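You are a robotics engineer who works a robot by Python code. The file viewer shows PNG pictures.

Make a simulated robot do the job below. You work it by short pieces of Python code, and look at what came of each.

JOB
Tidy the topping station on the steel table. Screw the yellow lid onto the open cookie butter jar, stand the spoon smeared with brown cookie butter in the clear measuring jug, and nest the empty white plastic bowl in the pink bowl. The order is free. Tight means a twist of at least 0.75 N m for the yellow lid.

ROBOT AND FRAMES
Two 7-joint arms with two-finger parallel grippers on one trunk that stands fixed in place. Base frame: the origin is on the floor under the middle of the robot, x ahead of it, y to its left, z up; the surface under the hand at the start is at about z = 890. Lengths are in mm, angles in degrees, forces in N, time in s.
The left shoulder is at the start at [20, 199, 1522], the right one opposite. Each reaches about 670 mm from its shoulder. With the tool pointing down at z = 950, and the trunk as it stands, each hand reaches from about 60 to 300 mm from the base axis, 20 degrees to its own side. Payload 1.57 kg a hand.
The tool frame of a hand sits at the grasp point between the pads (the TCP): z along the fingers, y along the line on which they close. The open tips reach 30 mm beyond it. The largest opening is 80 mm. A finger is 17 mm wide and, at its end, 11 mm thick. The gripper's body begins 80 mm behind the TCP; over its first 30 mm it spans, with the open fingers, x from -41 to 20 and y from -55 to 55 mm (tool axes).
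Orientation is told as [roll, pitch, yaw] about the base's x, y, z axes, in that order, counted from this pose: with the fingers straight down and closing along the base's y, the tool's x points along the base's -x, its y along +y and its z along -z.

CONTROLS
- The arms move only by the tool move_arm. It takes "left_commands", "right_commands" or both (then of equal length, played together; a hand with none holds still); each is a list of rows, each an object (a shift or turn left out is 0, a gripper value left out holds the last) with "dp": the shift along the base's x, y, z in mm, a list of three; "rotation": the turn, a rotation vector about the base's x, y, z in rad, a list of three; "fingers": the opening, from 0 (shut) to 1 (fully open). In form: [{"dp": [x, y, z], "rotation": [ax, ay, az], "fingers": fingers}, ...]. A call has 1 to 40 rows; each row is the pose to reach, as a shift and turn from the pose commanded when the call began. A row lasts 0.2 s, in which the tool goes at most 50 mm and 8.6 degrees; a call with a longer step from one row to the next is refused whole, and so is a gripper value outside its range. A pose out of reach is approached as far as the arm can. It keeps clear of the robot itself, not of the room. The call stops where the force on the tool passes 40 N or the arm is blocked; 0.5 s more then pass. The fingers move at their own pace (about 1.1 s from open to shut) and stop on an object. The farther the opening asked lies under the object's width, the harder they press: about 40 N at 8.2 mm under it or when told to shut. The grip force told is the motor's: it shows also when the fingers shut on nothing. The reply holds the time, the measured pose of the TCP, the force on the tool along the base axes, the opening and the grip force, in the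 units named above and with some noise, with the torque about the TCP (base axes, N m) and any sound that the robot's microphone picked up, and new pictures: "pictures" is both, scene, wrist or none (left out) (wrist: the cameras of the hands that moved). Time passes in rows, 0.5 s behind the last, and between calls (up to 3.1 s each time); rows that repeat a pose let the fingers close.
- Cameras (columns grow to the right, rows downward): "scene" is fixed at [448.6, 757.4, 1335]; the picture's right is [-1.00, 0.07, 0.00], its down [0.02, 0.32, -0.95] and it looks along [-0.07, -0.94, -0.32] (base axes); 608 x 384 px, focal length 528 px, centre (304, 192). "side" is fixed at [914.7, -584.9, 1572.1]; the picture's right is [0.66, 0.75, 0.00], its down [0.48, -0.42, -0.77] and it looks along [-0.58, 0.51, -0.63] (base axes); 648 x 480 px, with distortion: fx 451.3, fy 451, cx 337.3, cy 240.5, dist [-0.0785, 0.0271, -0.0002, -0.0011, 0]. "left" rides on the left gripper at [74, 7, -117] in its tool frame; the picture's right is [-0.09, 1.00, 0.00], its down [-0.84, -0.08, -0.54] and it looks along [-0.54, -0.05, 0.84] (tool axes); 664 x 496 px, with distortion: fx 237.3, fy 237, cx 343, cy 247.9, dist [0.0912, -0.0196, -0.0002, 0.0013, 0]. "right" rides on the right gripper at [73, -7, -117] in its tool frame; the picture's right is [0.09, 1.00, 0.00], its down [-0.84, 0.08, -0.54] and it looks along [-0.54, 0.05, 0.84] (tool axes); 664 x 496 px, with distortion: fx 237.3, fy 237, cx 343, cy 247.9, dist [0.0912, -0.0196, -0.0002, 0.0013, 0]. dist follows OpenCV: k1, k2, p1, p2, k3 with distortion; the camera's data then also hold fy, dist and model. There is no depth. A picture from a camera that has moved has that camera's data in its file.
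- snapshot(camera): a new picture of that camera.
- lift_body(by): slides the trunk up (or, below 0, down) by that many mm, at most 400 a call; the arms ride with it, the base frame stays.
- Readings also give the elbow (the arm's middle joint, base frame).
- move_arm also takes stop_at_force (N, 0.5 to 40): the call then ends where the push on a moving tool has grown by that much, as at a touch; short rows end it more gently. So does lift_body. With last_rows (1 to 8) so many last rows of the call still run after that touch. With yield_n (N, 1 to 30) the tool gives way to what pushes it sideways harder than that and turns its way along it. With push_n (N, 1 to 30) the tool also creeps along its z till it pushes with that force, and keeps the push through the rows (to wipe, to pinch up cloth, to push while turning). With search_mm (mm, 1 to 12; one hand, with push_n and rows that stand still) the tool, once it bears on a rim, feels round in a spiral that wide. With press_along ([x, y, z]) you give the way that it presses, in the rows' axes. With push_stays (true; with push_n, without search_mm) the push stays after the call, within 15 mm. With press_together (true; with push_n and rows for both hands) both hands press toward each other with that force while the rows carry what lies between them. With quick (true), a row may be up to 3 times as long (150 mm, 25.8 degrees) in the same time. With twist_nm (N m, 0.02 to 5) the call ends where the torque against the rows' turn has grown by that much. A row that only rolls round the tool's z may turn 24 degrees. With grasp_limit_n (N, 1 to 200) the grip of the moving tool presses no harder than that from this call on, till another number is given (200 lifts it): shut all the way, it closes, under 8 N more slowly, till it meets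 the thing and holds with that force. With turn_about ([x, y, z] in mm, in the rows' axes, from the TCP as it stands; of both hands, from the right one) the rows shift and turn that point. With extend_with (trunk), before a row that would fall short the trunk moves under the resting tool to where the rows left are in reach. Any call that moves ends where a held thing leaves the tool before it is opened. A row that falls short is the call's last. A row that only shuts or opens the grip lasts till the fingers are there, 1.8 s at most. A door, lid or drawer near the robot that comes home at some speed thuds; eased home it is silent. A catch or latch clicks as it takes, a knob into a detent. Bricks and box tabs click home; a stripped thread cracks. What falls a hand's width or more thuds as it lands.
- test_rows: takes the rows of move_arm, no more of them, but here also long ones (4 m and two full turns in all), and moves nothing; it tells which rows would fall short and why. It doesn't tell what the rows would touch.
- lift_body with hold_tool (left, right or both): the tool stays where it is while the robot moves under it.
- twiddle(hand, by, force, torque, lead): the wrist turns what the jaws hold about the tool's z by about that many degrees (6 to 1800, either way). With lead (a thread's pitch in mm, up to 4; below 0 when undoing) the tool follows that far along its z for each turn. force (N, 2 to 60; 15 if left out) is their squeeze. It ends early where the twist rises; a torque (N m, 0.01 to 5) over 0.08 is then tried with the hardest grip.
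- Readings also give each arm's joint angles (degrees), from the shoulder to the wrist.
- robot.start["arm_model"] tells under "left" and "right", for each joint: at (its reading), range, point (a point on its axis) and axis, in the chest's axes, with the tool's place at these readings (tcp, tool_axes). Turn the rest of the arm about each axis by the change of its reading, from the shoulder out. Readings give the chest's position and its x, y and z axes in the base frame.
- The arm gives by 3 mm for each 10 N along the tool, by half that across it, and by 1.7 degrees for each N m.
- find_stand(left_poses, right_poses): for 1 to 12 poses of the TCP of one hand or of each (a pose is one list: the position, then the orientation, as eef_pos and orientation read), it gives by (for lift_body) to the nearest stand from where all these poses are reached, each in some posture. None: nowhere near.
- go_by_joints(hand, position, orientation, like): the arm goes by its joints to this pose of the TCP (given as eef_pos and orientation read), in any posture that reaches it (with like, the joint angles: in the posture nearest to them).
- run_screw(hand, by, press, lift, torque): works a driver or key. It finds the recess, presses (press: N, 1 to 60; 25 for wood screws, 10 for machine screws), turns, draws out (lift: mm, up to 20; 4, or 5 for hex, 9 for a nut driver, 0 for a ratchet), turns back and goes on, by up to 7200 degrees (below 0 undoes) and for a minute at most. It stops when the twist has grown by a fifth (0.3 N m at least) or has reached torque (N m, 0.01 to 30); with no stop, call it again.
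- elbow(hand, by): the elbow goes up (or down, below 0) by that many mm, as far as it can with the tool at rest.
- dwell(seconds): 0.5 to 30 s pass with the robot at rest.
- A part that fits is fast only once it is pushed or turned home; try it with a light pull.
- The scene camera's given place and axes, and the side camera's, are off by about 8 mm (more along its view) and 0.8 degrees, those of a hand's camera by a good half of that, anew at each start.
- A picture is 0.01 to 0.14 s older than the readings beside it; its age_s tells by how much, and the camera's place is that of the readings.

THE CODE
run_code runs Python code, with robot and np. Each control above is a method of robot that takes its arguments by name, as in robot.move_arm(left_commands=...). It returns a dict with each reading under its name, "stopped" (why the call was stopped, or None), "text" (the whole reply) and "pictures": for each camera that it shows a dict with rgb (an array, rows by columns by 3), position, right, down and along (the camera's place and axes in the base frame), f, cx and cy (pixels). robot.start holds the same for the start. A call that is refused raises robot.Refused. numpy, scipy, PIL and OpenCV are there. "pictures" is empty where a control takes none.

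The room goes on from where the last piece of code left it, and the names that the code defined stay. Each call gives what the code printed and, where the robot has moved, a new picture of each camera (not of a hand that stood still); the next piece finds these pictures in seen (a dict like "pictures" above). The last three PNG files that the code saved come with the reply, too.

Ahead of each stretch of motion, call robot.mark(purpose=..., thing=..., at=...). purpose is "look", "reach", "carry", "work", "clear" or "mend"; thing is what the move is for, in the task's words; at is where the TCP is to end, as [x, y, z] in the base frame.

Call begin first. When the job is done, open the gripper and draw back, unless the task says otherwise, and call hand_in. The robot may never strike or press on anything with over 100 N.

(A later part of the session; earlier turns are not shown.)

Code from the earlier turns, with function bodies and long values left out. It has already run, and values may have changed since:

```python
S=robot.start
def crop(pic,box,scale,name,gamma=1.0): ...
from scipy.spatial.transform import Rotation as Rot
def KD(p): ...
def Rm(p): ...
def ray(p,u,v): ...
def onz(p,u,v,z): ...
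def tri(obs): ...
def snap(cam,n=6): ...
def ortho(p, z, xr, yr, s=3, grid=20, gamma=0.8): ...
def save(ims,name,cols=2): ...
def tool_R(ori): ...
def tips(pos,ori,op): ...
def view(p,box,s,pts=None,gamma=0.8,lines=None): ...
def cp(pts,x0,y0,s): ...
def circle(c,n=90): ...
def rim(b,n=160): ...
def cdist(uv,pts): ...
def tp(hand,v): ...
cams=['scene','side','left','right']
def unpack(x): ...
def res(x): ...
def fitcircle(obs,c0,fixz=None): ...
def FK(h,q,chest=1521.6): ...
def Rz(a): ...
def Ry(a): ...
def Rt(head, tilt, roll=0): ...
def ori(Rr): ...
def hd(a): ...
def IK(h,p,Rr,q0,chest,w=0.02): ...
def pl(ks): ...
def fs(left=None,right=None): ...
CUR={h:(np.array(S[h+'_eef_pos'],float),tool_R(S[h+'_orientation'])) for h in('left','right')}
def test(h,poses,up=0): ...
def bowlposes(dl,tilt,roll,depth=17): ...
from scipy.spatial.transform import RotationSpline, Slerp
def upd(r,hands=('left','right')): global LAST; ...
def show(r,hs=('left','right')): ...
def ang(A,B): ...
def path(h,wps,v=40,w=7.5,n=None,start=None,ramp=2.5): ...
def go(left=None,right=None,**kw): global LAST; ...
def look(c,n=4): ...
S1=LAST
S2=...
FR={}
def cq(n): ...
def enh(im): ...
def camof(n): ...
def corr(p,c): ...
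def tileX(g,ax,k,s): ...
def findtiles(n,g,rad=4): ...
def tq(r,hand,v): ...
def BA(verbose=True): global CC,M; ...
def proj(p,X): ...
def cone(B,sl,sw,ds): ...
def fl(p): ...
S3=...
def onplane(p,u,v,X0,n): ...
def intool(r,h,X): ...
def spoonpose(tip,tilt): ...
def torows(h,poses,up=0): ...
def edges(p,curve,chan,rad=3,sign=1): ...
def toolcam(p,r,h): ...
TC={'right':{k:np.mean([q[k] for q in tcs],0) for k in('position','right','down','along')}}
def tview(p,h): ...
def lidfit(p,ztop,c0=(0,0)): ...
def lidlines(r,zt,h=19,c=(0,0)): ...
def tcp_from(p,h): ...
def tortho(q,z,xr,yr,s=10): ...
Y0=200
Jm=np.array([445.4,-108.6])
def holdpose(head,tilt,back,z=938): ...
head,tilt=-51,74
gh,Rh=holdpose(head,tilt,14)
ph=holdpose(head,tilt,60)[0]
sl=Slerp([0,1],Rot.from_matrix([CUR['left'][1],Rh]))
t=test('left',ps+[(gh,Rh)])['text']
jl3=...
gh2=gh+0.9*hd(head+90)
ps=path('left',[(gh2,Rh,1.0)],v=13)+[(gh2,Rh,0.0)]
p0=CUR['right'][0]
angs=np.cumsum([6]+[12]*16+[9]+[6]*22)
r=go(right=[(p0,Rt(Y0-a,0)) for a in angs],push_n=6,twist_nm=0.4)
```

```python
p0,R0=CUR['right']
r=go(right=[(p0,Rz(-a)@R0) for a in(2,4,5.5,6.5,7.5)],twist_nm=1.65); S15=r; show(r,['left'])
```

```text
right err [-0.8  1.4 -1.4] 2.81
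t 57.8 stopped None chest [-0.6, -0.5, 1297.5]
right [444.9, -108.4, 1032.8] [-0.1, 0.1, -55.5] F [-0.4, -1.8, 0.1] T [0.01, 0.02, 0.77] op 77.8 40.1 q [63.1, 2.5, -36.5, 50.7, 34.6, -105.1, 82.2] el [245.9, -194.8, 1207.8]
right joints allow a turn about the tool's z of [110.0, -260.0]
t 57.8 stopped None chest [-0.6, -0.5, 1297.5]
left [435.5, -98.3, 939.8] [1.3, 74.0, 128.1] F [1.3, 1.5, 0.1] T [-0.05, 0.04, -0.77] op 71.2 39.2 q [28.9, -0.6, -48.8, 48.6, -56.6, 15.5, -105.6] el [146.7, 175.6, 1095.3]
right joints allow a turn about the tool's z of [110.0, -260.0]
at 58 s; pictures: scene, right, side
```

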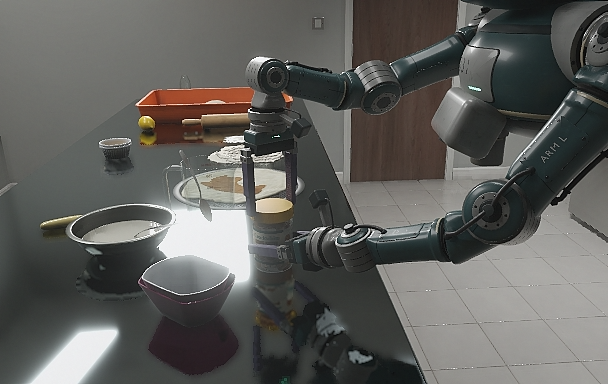

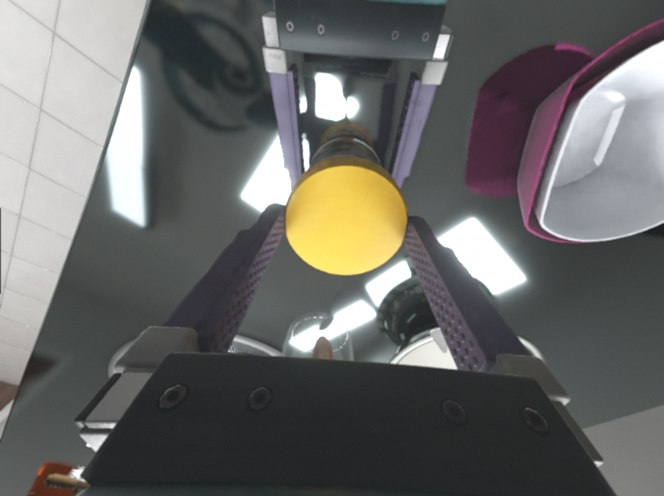

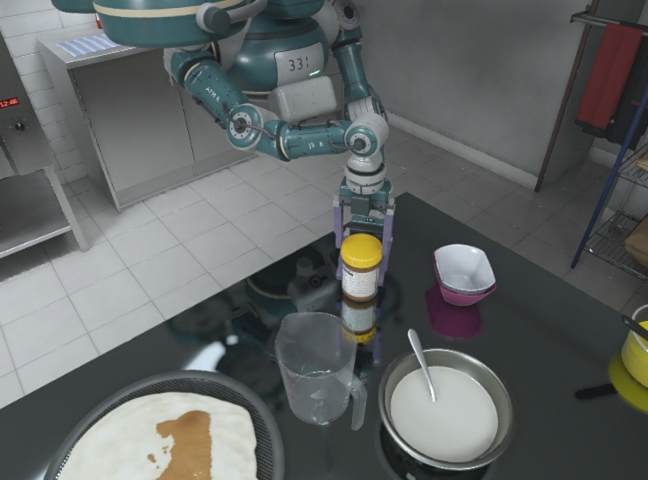

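```python
p0,R0=CUR['right']
r=go(right=[(p0,Rz(-a)@R0) for a in(1,2,2.8)],twist_nm=0.55); S16=r; show(r,['left'])
FR['left16']=snap('left',4);FR['scene16']=snap('scene',4)
save([view(cq('left16'),(200,30,480,340),3,lines=jl3[3:]),view(cq('scene16'),(235,175,345,295),7,lines=jl3[3:])],'a.png')
```

```text
right err [ 0.2 -0.1  0. ] 0.22
t 58.6 stopped None chest [-0.6, -0.5, 1297.5]
right [445.1, -108.5, 1032.8] [-0.1, 0.3, -58.2] F [-2.0, -1.2, -0.1] T [0.01, 0.06, 0.88] op 77.8 40.0 q [63.1, 2.3, -36.1, 50.4, 34.1, -105.1, 84.5] el [246.7, -194.5, 1203.9]
right joints allow a turn about the tool's z of [110.0, -270.0]
t 58.6 stopped None chest [-0.6, -0.5, 1297.5]
left [435.7, -98.4, 939.8] [1.4, 73.9, 128.1] F [1.7, 1.2, -0.3] T [-0.03, 0.11, -0.85] op 71.2 40.3 q [29.1, -0.6, -48.9, 48.4, -56.5, 15.7, -105.5] el [146.7, 175.6, 1095.3]
right joints allow a turn about the tool's z of [110.0, -270.0]
at 59 s; pictures: scene, side, a.png
```

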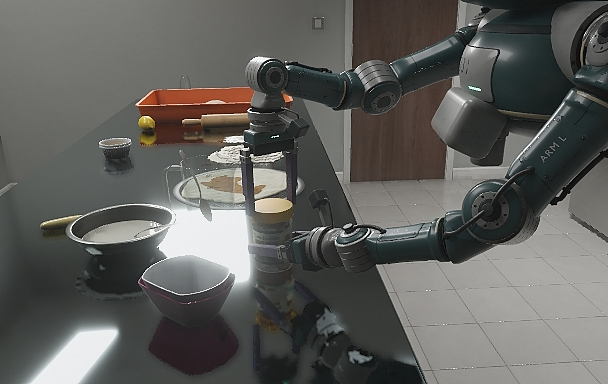

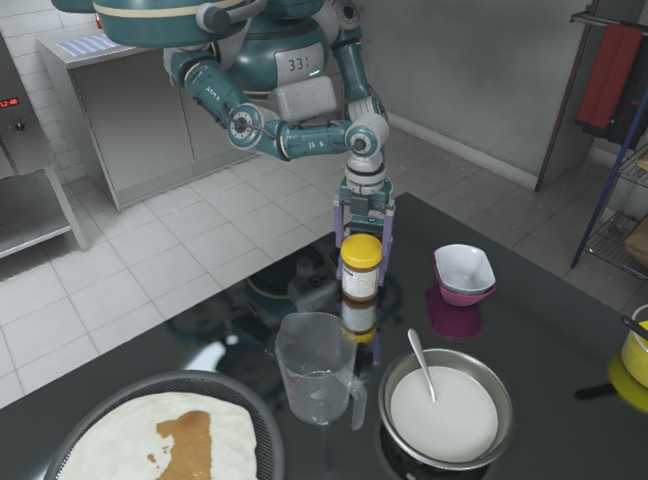

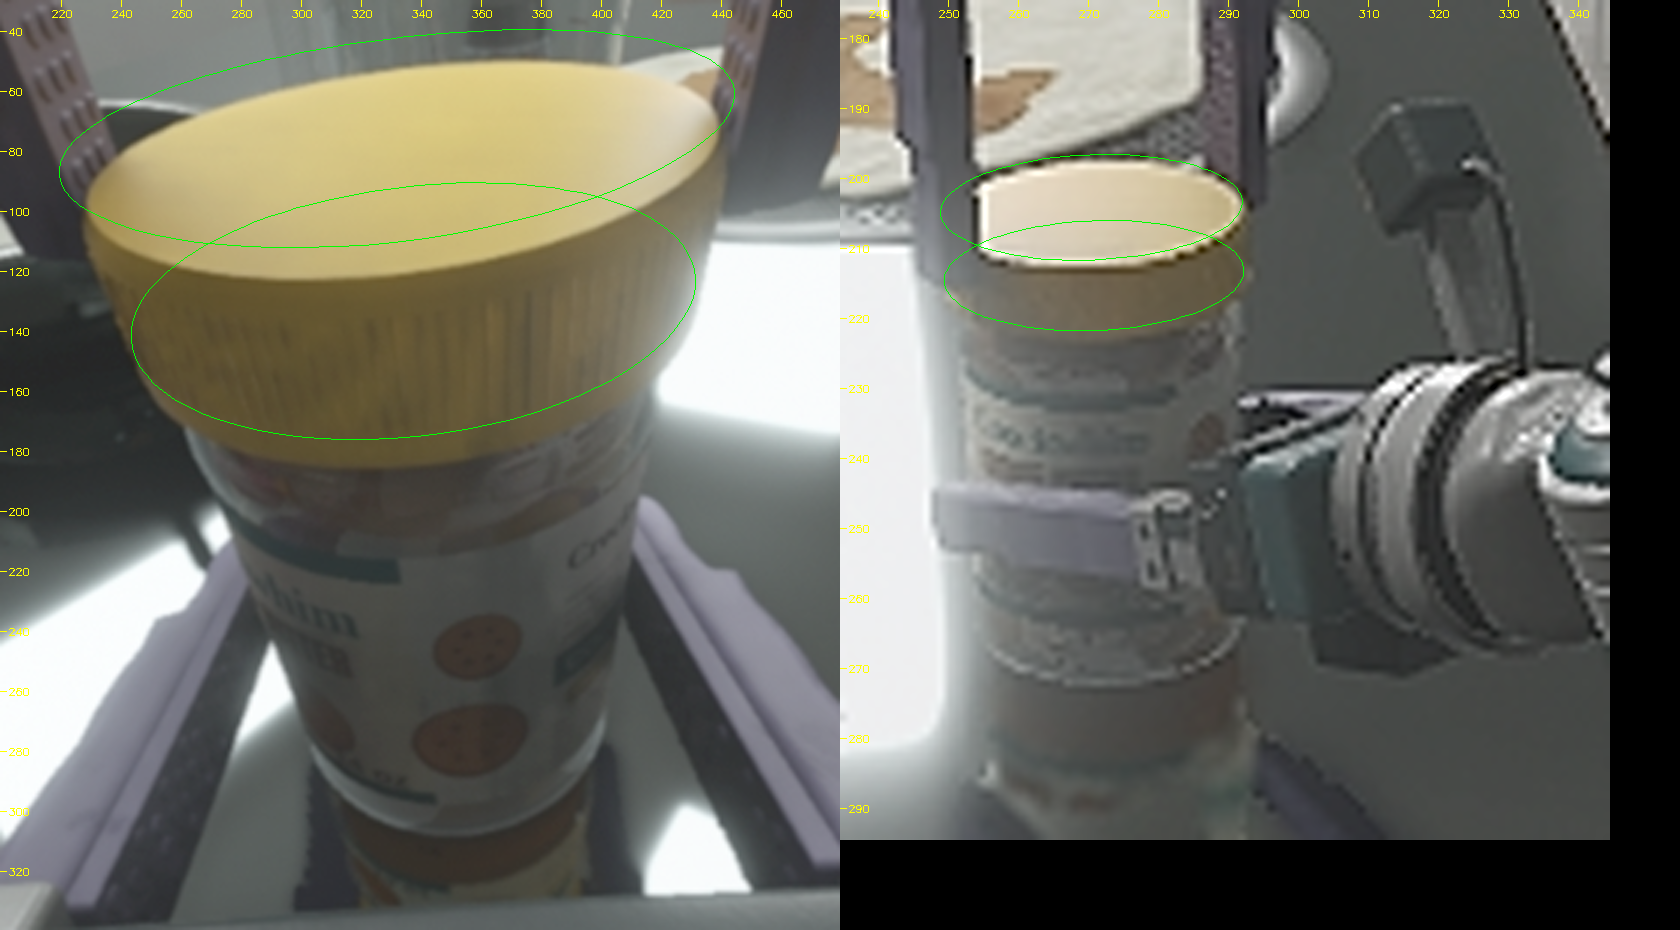

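```python
p0,R0=CUR['right']
r=go(right=[(p0,Rz(-a)@R0) for a in(2,4,5.2,6)],twist_nm=0.5); S17=r; show(r,['left'])
```

```text
right err [0.3 0.  0. ] 0.55
t 59.6 stopped None chest [-0.6, -0.5, 1297.5]
right [445.2, -108.4, 1032.8] [-0.3, 0.2, -63.8] F [-1.7, -1.1, 0.0] T [0.0, 0.03, 1.18] op 77.8 39.8 q [63.0, 1.8, -35.1, 49.9, 33.1, -105.3, 89.6] el [243.9, -191.7, 1207.0]
right joints allow a turn about the tool's z of [100.0, -270.0]
t 59.6 stopped None chest [-0.6, -0.5, 1297.5]
left [435.6, -98.2, 939.9] [1.6, 73.9, 127.9] F [3.0, 1.2, 0.3] T [-0.04, 0.19, -1.19] op 71.2 39.3 q [29.5, -0.5, -49.2, 48.0, -56.5, 16.3, -105.3] el [152.1, 176.1, 1096.6]
right joints allow a turn about the tool's z of [100.0, -270.0]
at 60 s; pictures: scene, right, side
```

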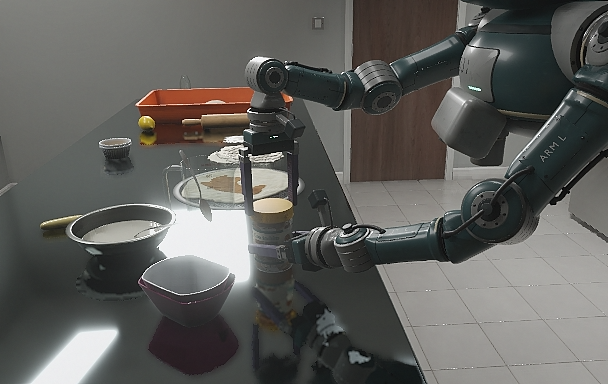

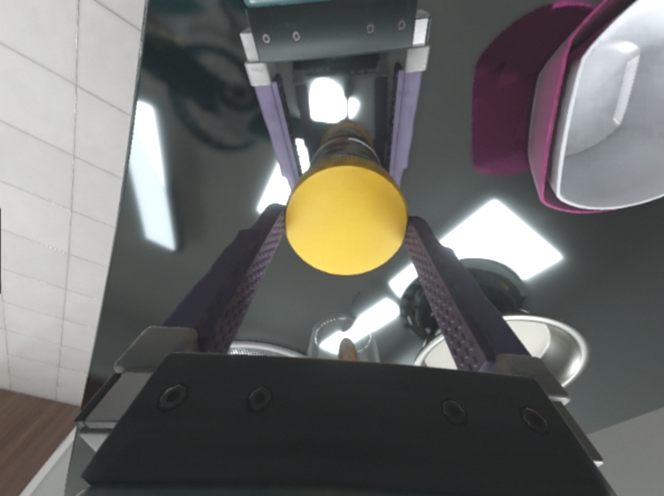

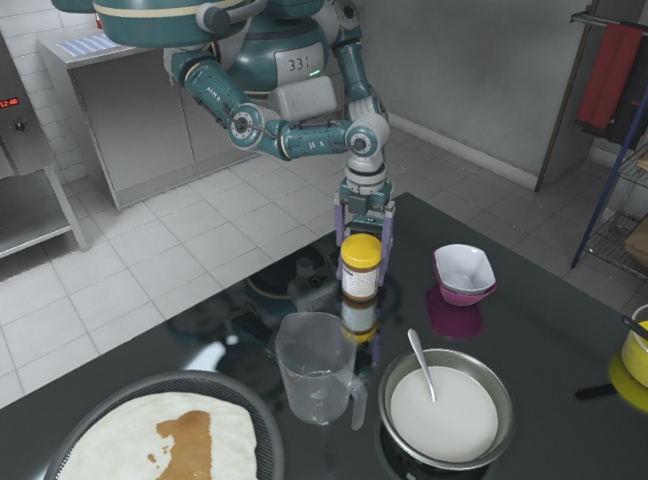

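```python
p0,R0=CUR['right']; endR=p0+[-70,-70,90]
robot.mark(purpose='clear',thing='yellow lid',at=fl(endR))
r=go(right=[(p0,R0,1.0)]); show(r,['left'])
if r['right_opening']>79.3 and r['right_finger_force']<3:
    p0,R0=CUR['right']
    ps=path('right',[(p0+[0,0,30],R0),(endR,R0)],v=28)
    t=test('right',ps)['text'];print(t)
    if t.startswith('every'):
        r=go(right=ps)
        if not r['stopped']:
            pl_,Rl_=CUR['left']; endL=pl_-Rl_[:,2]*135+[0,0,25]
            ps=[(pl_,Rl_,1.0)]+path('left',[(pl_-Rl_[:,2]*55,Rl_,1.0),(endL,Rl_)],v=26)
            t=test('left',ps)['text'];print(t)
            if t.startswith('every'):
                robot.mark(purpose='clear',thing='cookie butter jar',at=fl(endL))
                r=go(left=ps)
for c in cams: FR[c+'20']=snap(c,6)
save([view(cq('side0'),(150,170,648,480),2),view(cq('side20'),(150,170,648,480),2)],'a.png',1)
save([view(cq('scene0'),(20,80,420,340),2),view(cq('scene20'),(20,80,420,340),2),view(cq('scene20'),(125,135,315,335),4),view(cq('left20'),(60,20,460,280),2)],'b.png')
```

```text
right err [ 0.1 -0.4  0.1] 1.62
t 60.3 stopped None chest [-0.6, -0.6, 1297.5]
right [445.0, -108.8, 1032.9] [0.1, -0.1, -65.9] F [-0.4, 0.5, 0.1] T [-0.03, -0.02, 0.0] op 80.0 0.0 q [62.3, 2.0, -34.8, 51.5, 32.6, -105.6, 92.0] el [240.8, -192.6, 1203.8]
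left_mean force [1.08, 0.37, -0.07]
right_mean force [-0.95, -0.49, -0.04]
right joints allow a turn about the tool's z of [100.0, -270.0]
t 60.3 stopped None chest [-0.6, -0.6, 1297.5]
left [436.0, -98.7, 939.6] [0.1, 74.1, 128.7] F [0.0, -0.2, -0.4] T [0.02, -0.1, -0.02] op 71.2 40.4 q [28.0, -1.0, -48.4, 49.5, -56.8, 13.5, -106.2] el [149.7, 174.4, 1096.8]
left_mean force [1.08, 0.37, -0.07]
right_mean force [-0.95, -0.49, -0.04]
right joints allow a turn about the tool's z of [100.0, -270.0]
every row is in reach
right err [-0.1  0.7  0.5] 2.0
t 62.3 stopped None chest [-0.6, -0.6, 1296.7]
right [374.8, -177.7, 1123.3] [0.0, 0.1, -66.3] F [-0.3, -0.5, 0.0] T [0.0, 0.03, -0.02] op 80.0 0.0 q [73.1, 35.1, -56.2, 92.0, 76.0, -113.7, 116.1] el [226.0, -321.7, 1250.6]
right joints allow a turn about the tool's z of [50.0, -290.0]
every row is in reach
left err [ 0.04  0.12 -1.07] 0.7
t 64.7 stopped None chest [-0.5, -0.5, 1296.7]
left [356.0, 3.4, 1003.0] [0.1, 74.0, 128.4] F [0.1, -0.4, 0.4] T [-0.03, 0.0, 0.01] op 80.2 0.1 q [34.3, 43.2, -80.3, 106.4, -45.1, -14.3, -88.2] el [130.3, 346.6, 1141.6]
left joints allow a turn about the tool's z of [130.0, -360.0]
at 65 s; pictures: scene, right, left, side, a.png, b.png
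```

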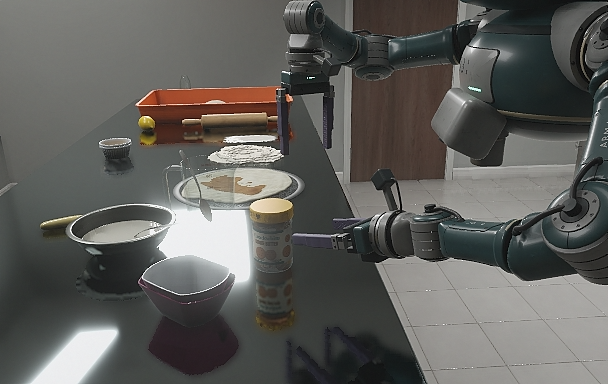

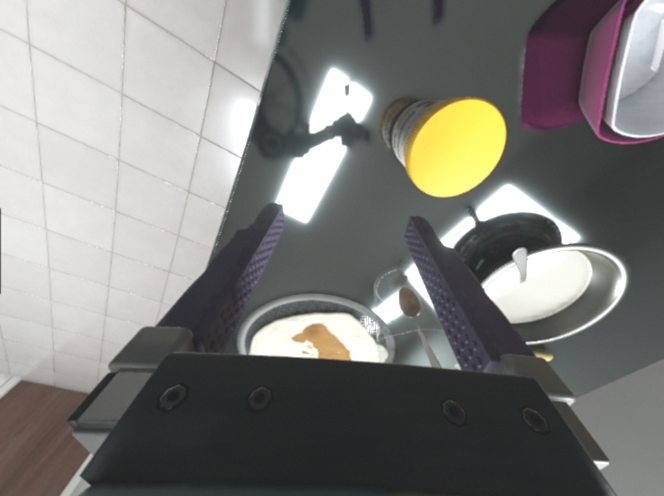

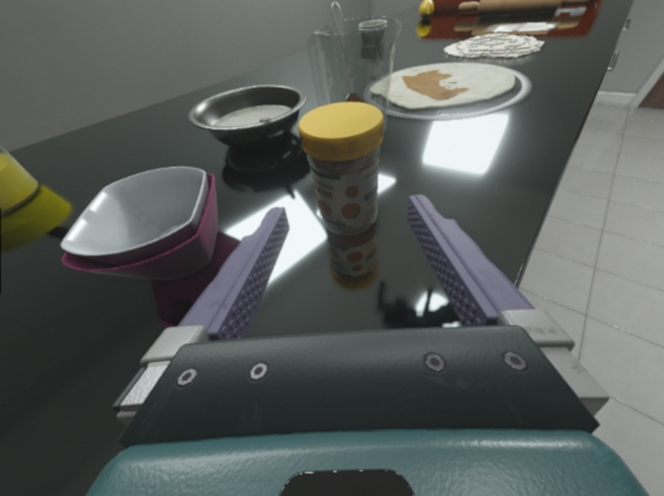

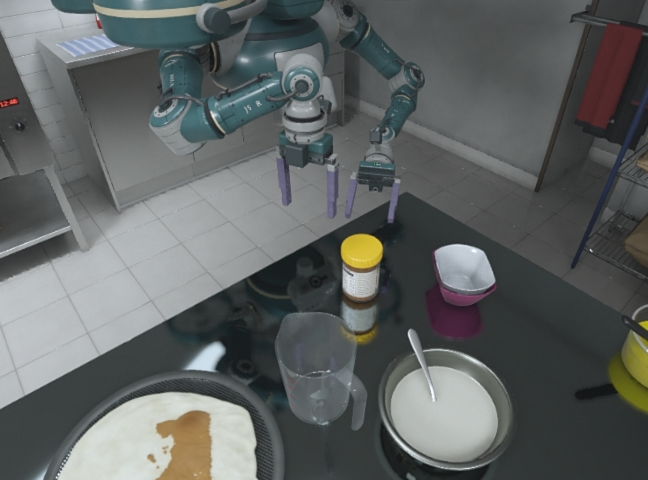

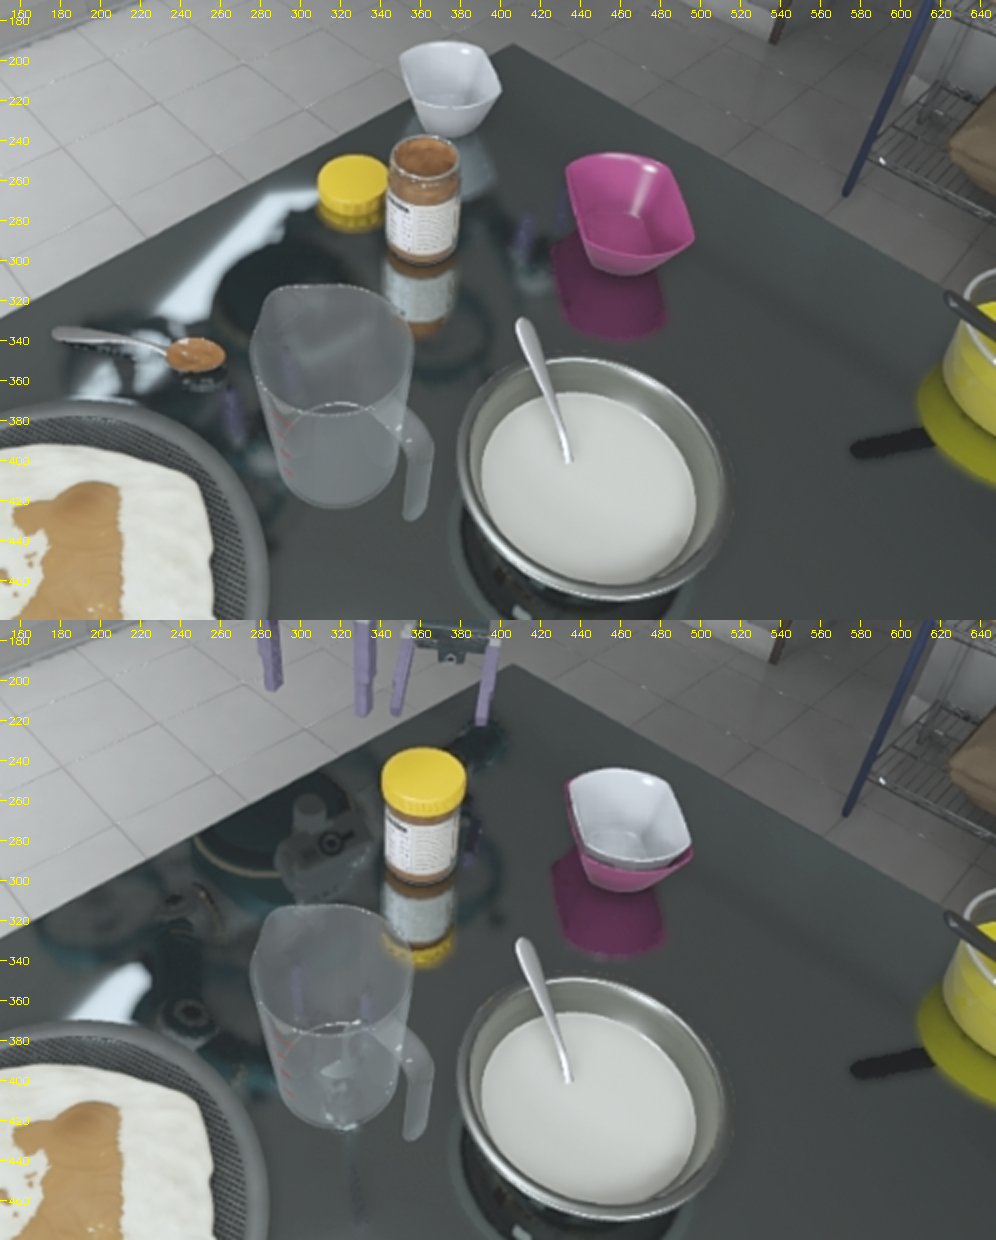

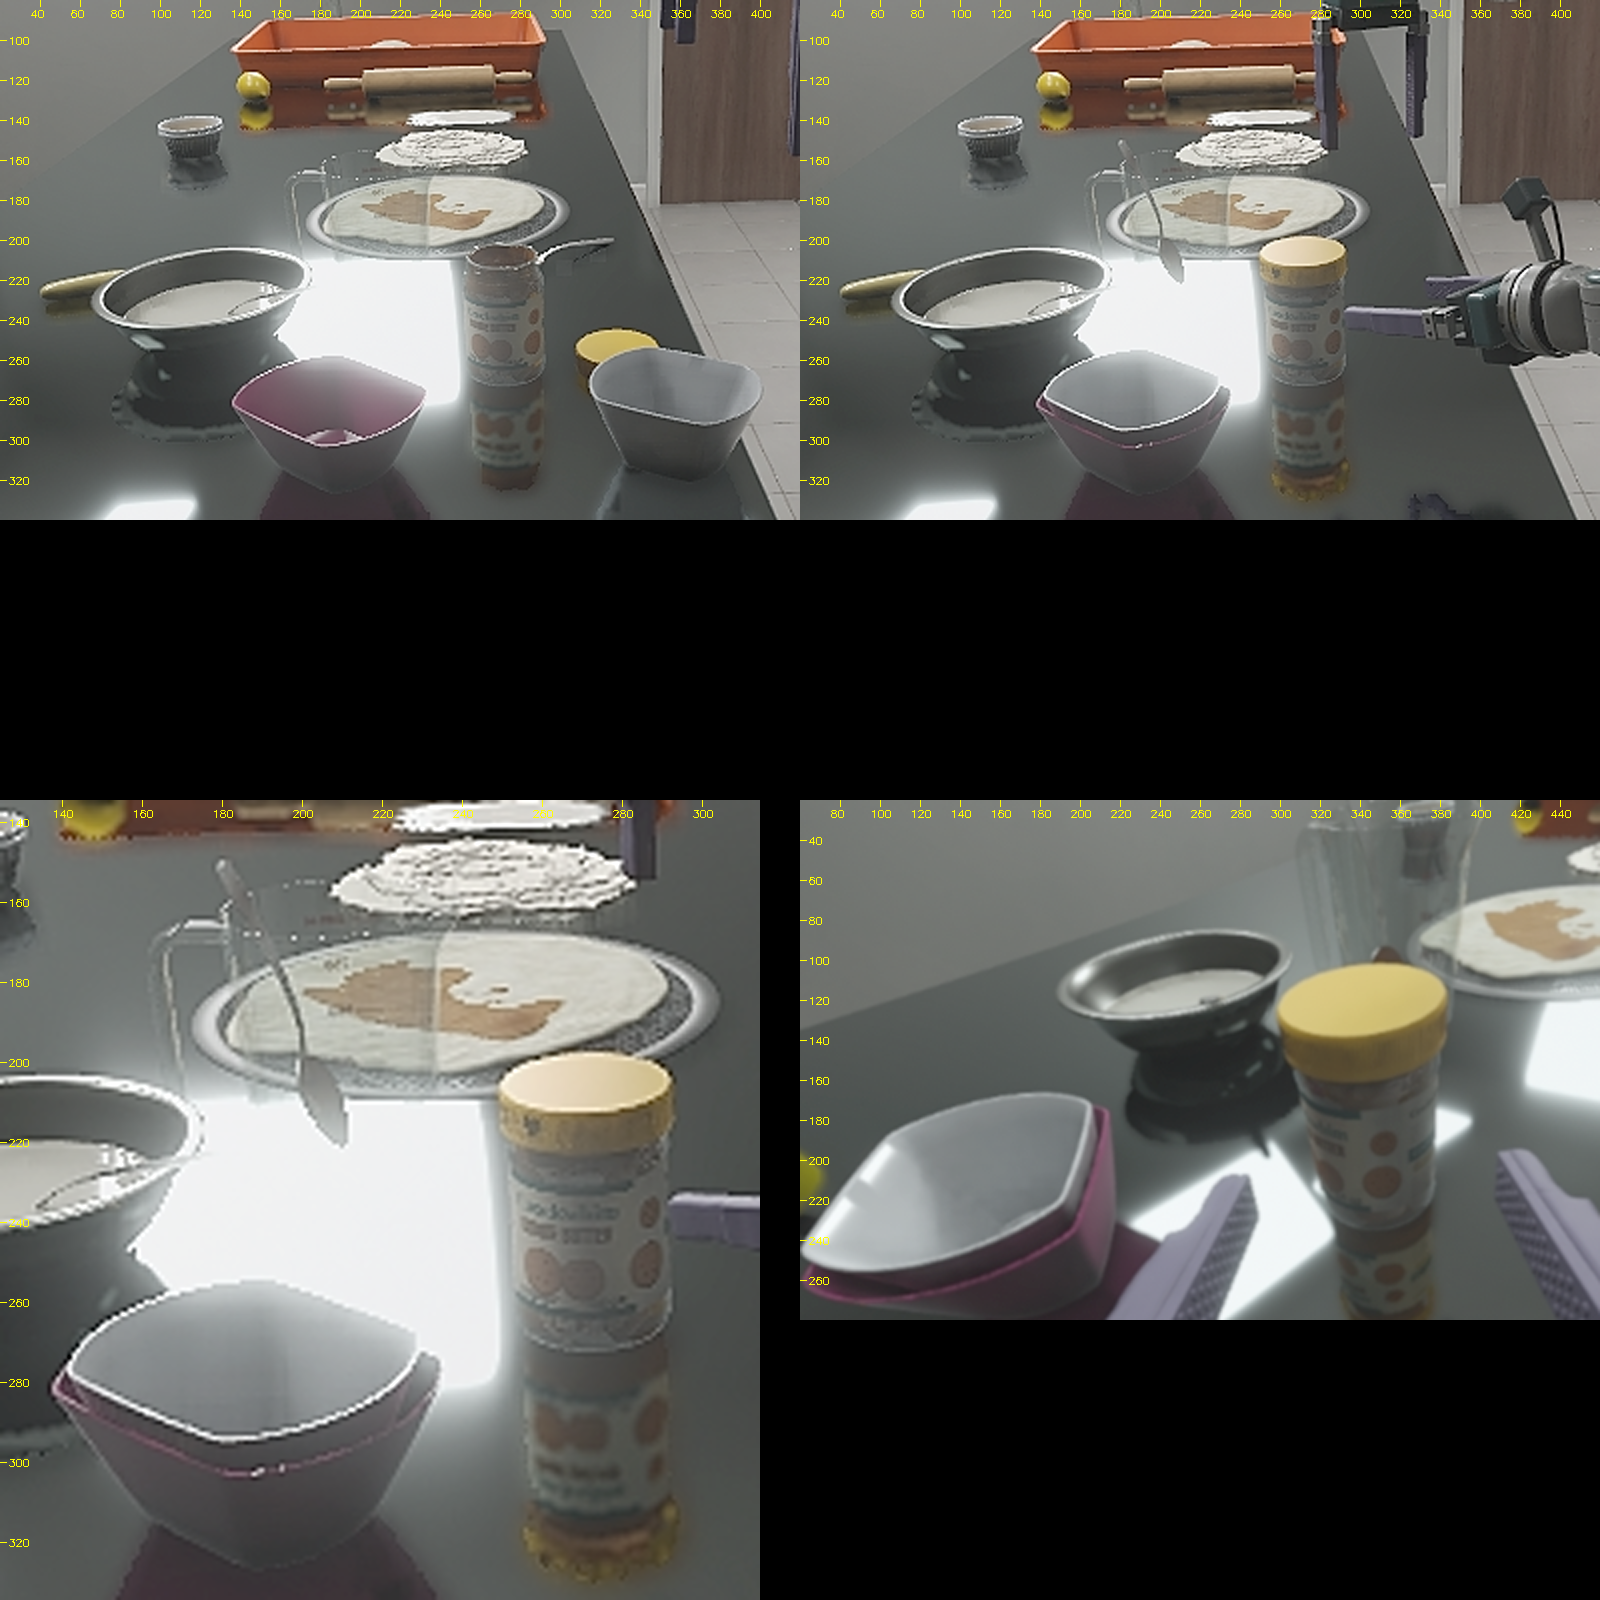

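Request:
hand_in()

```text
Handed in.
```

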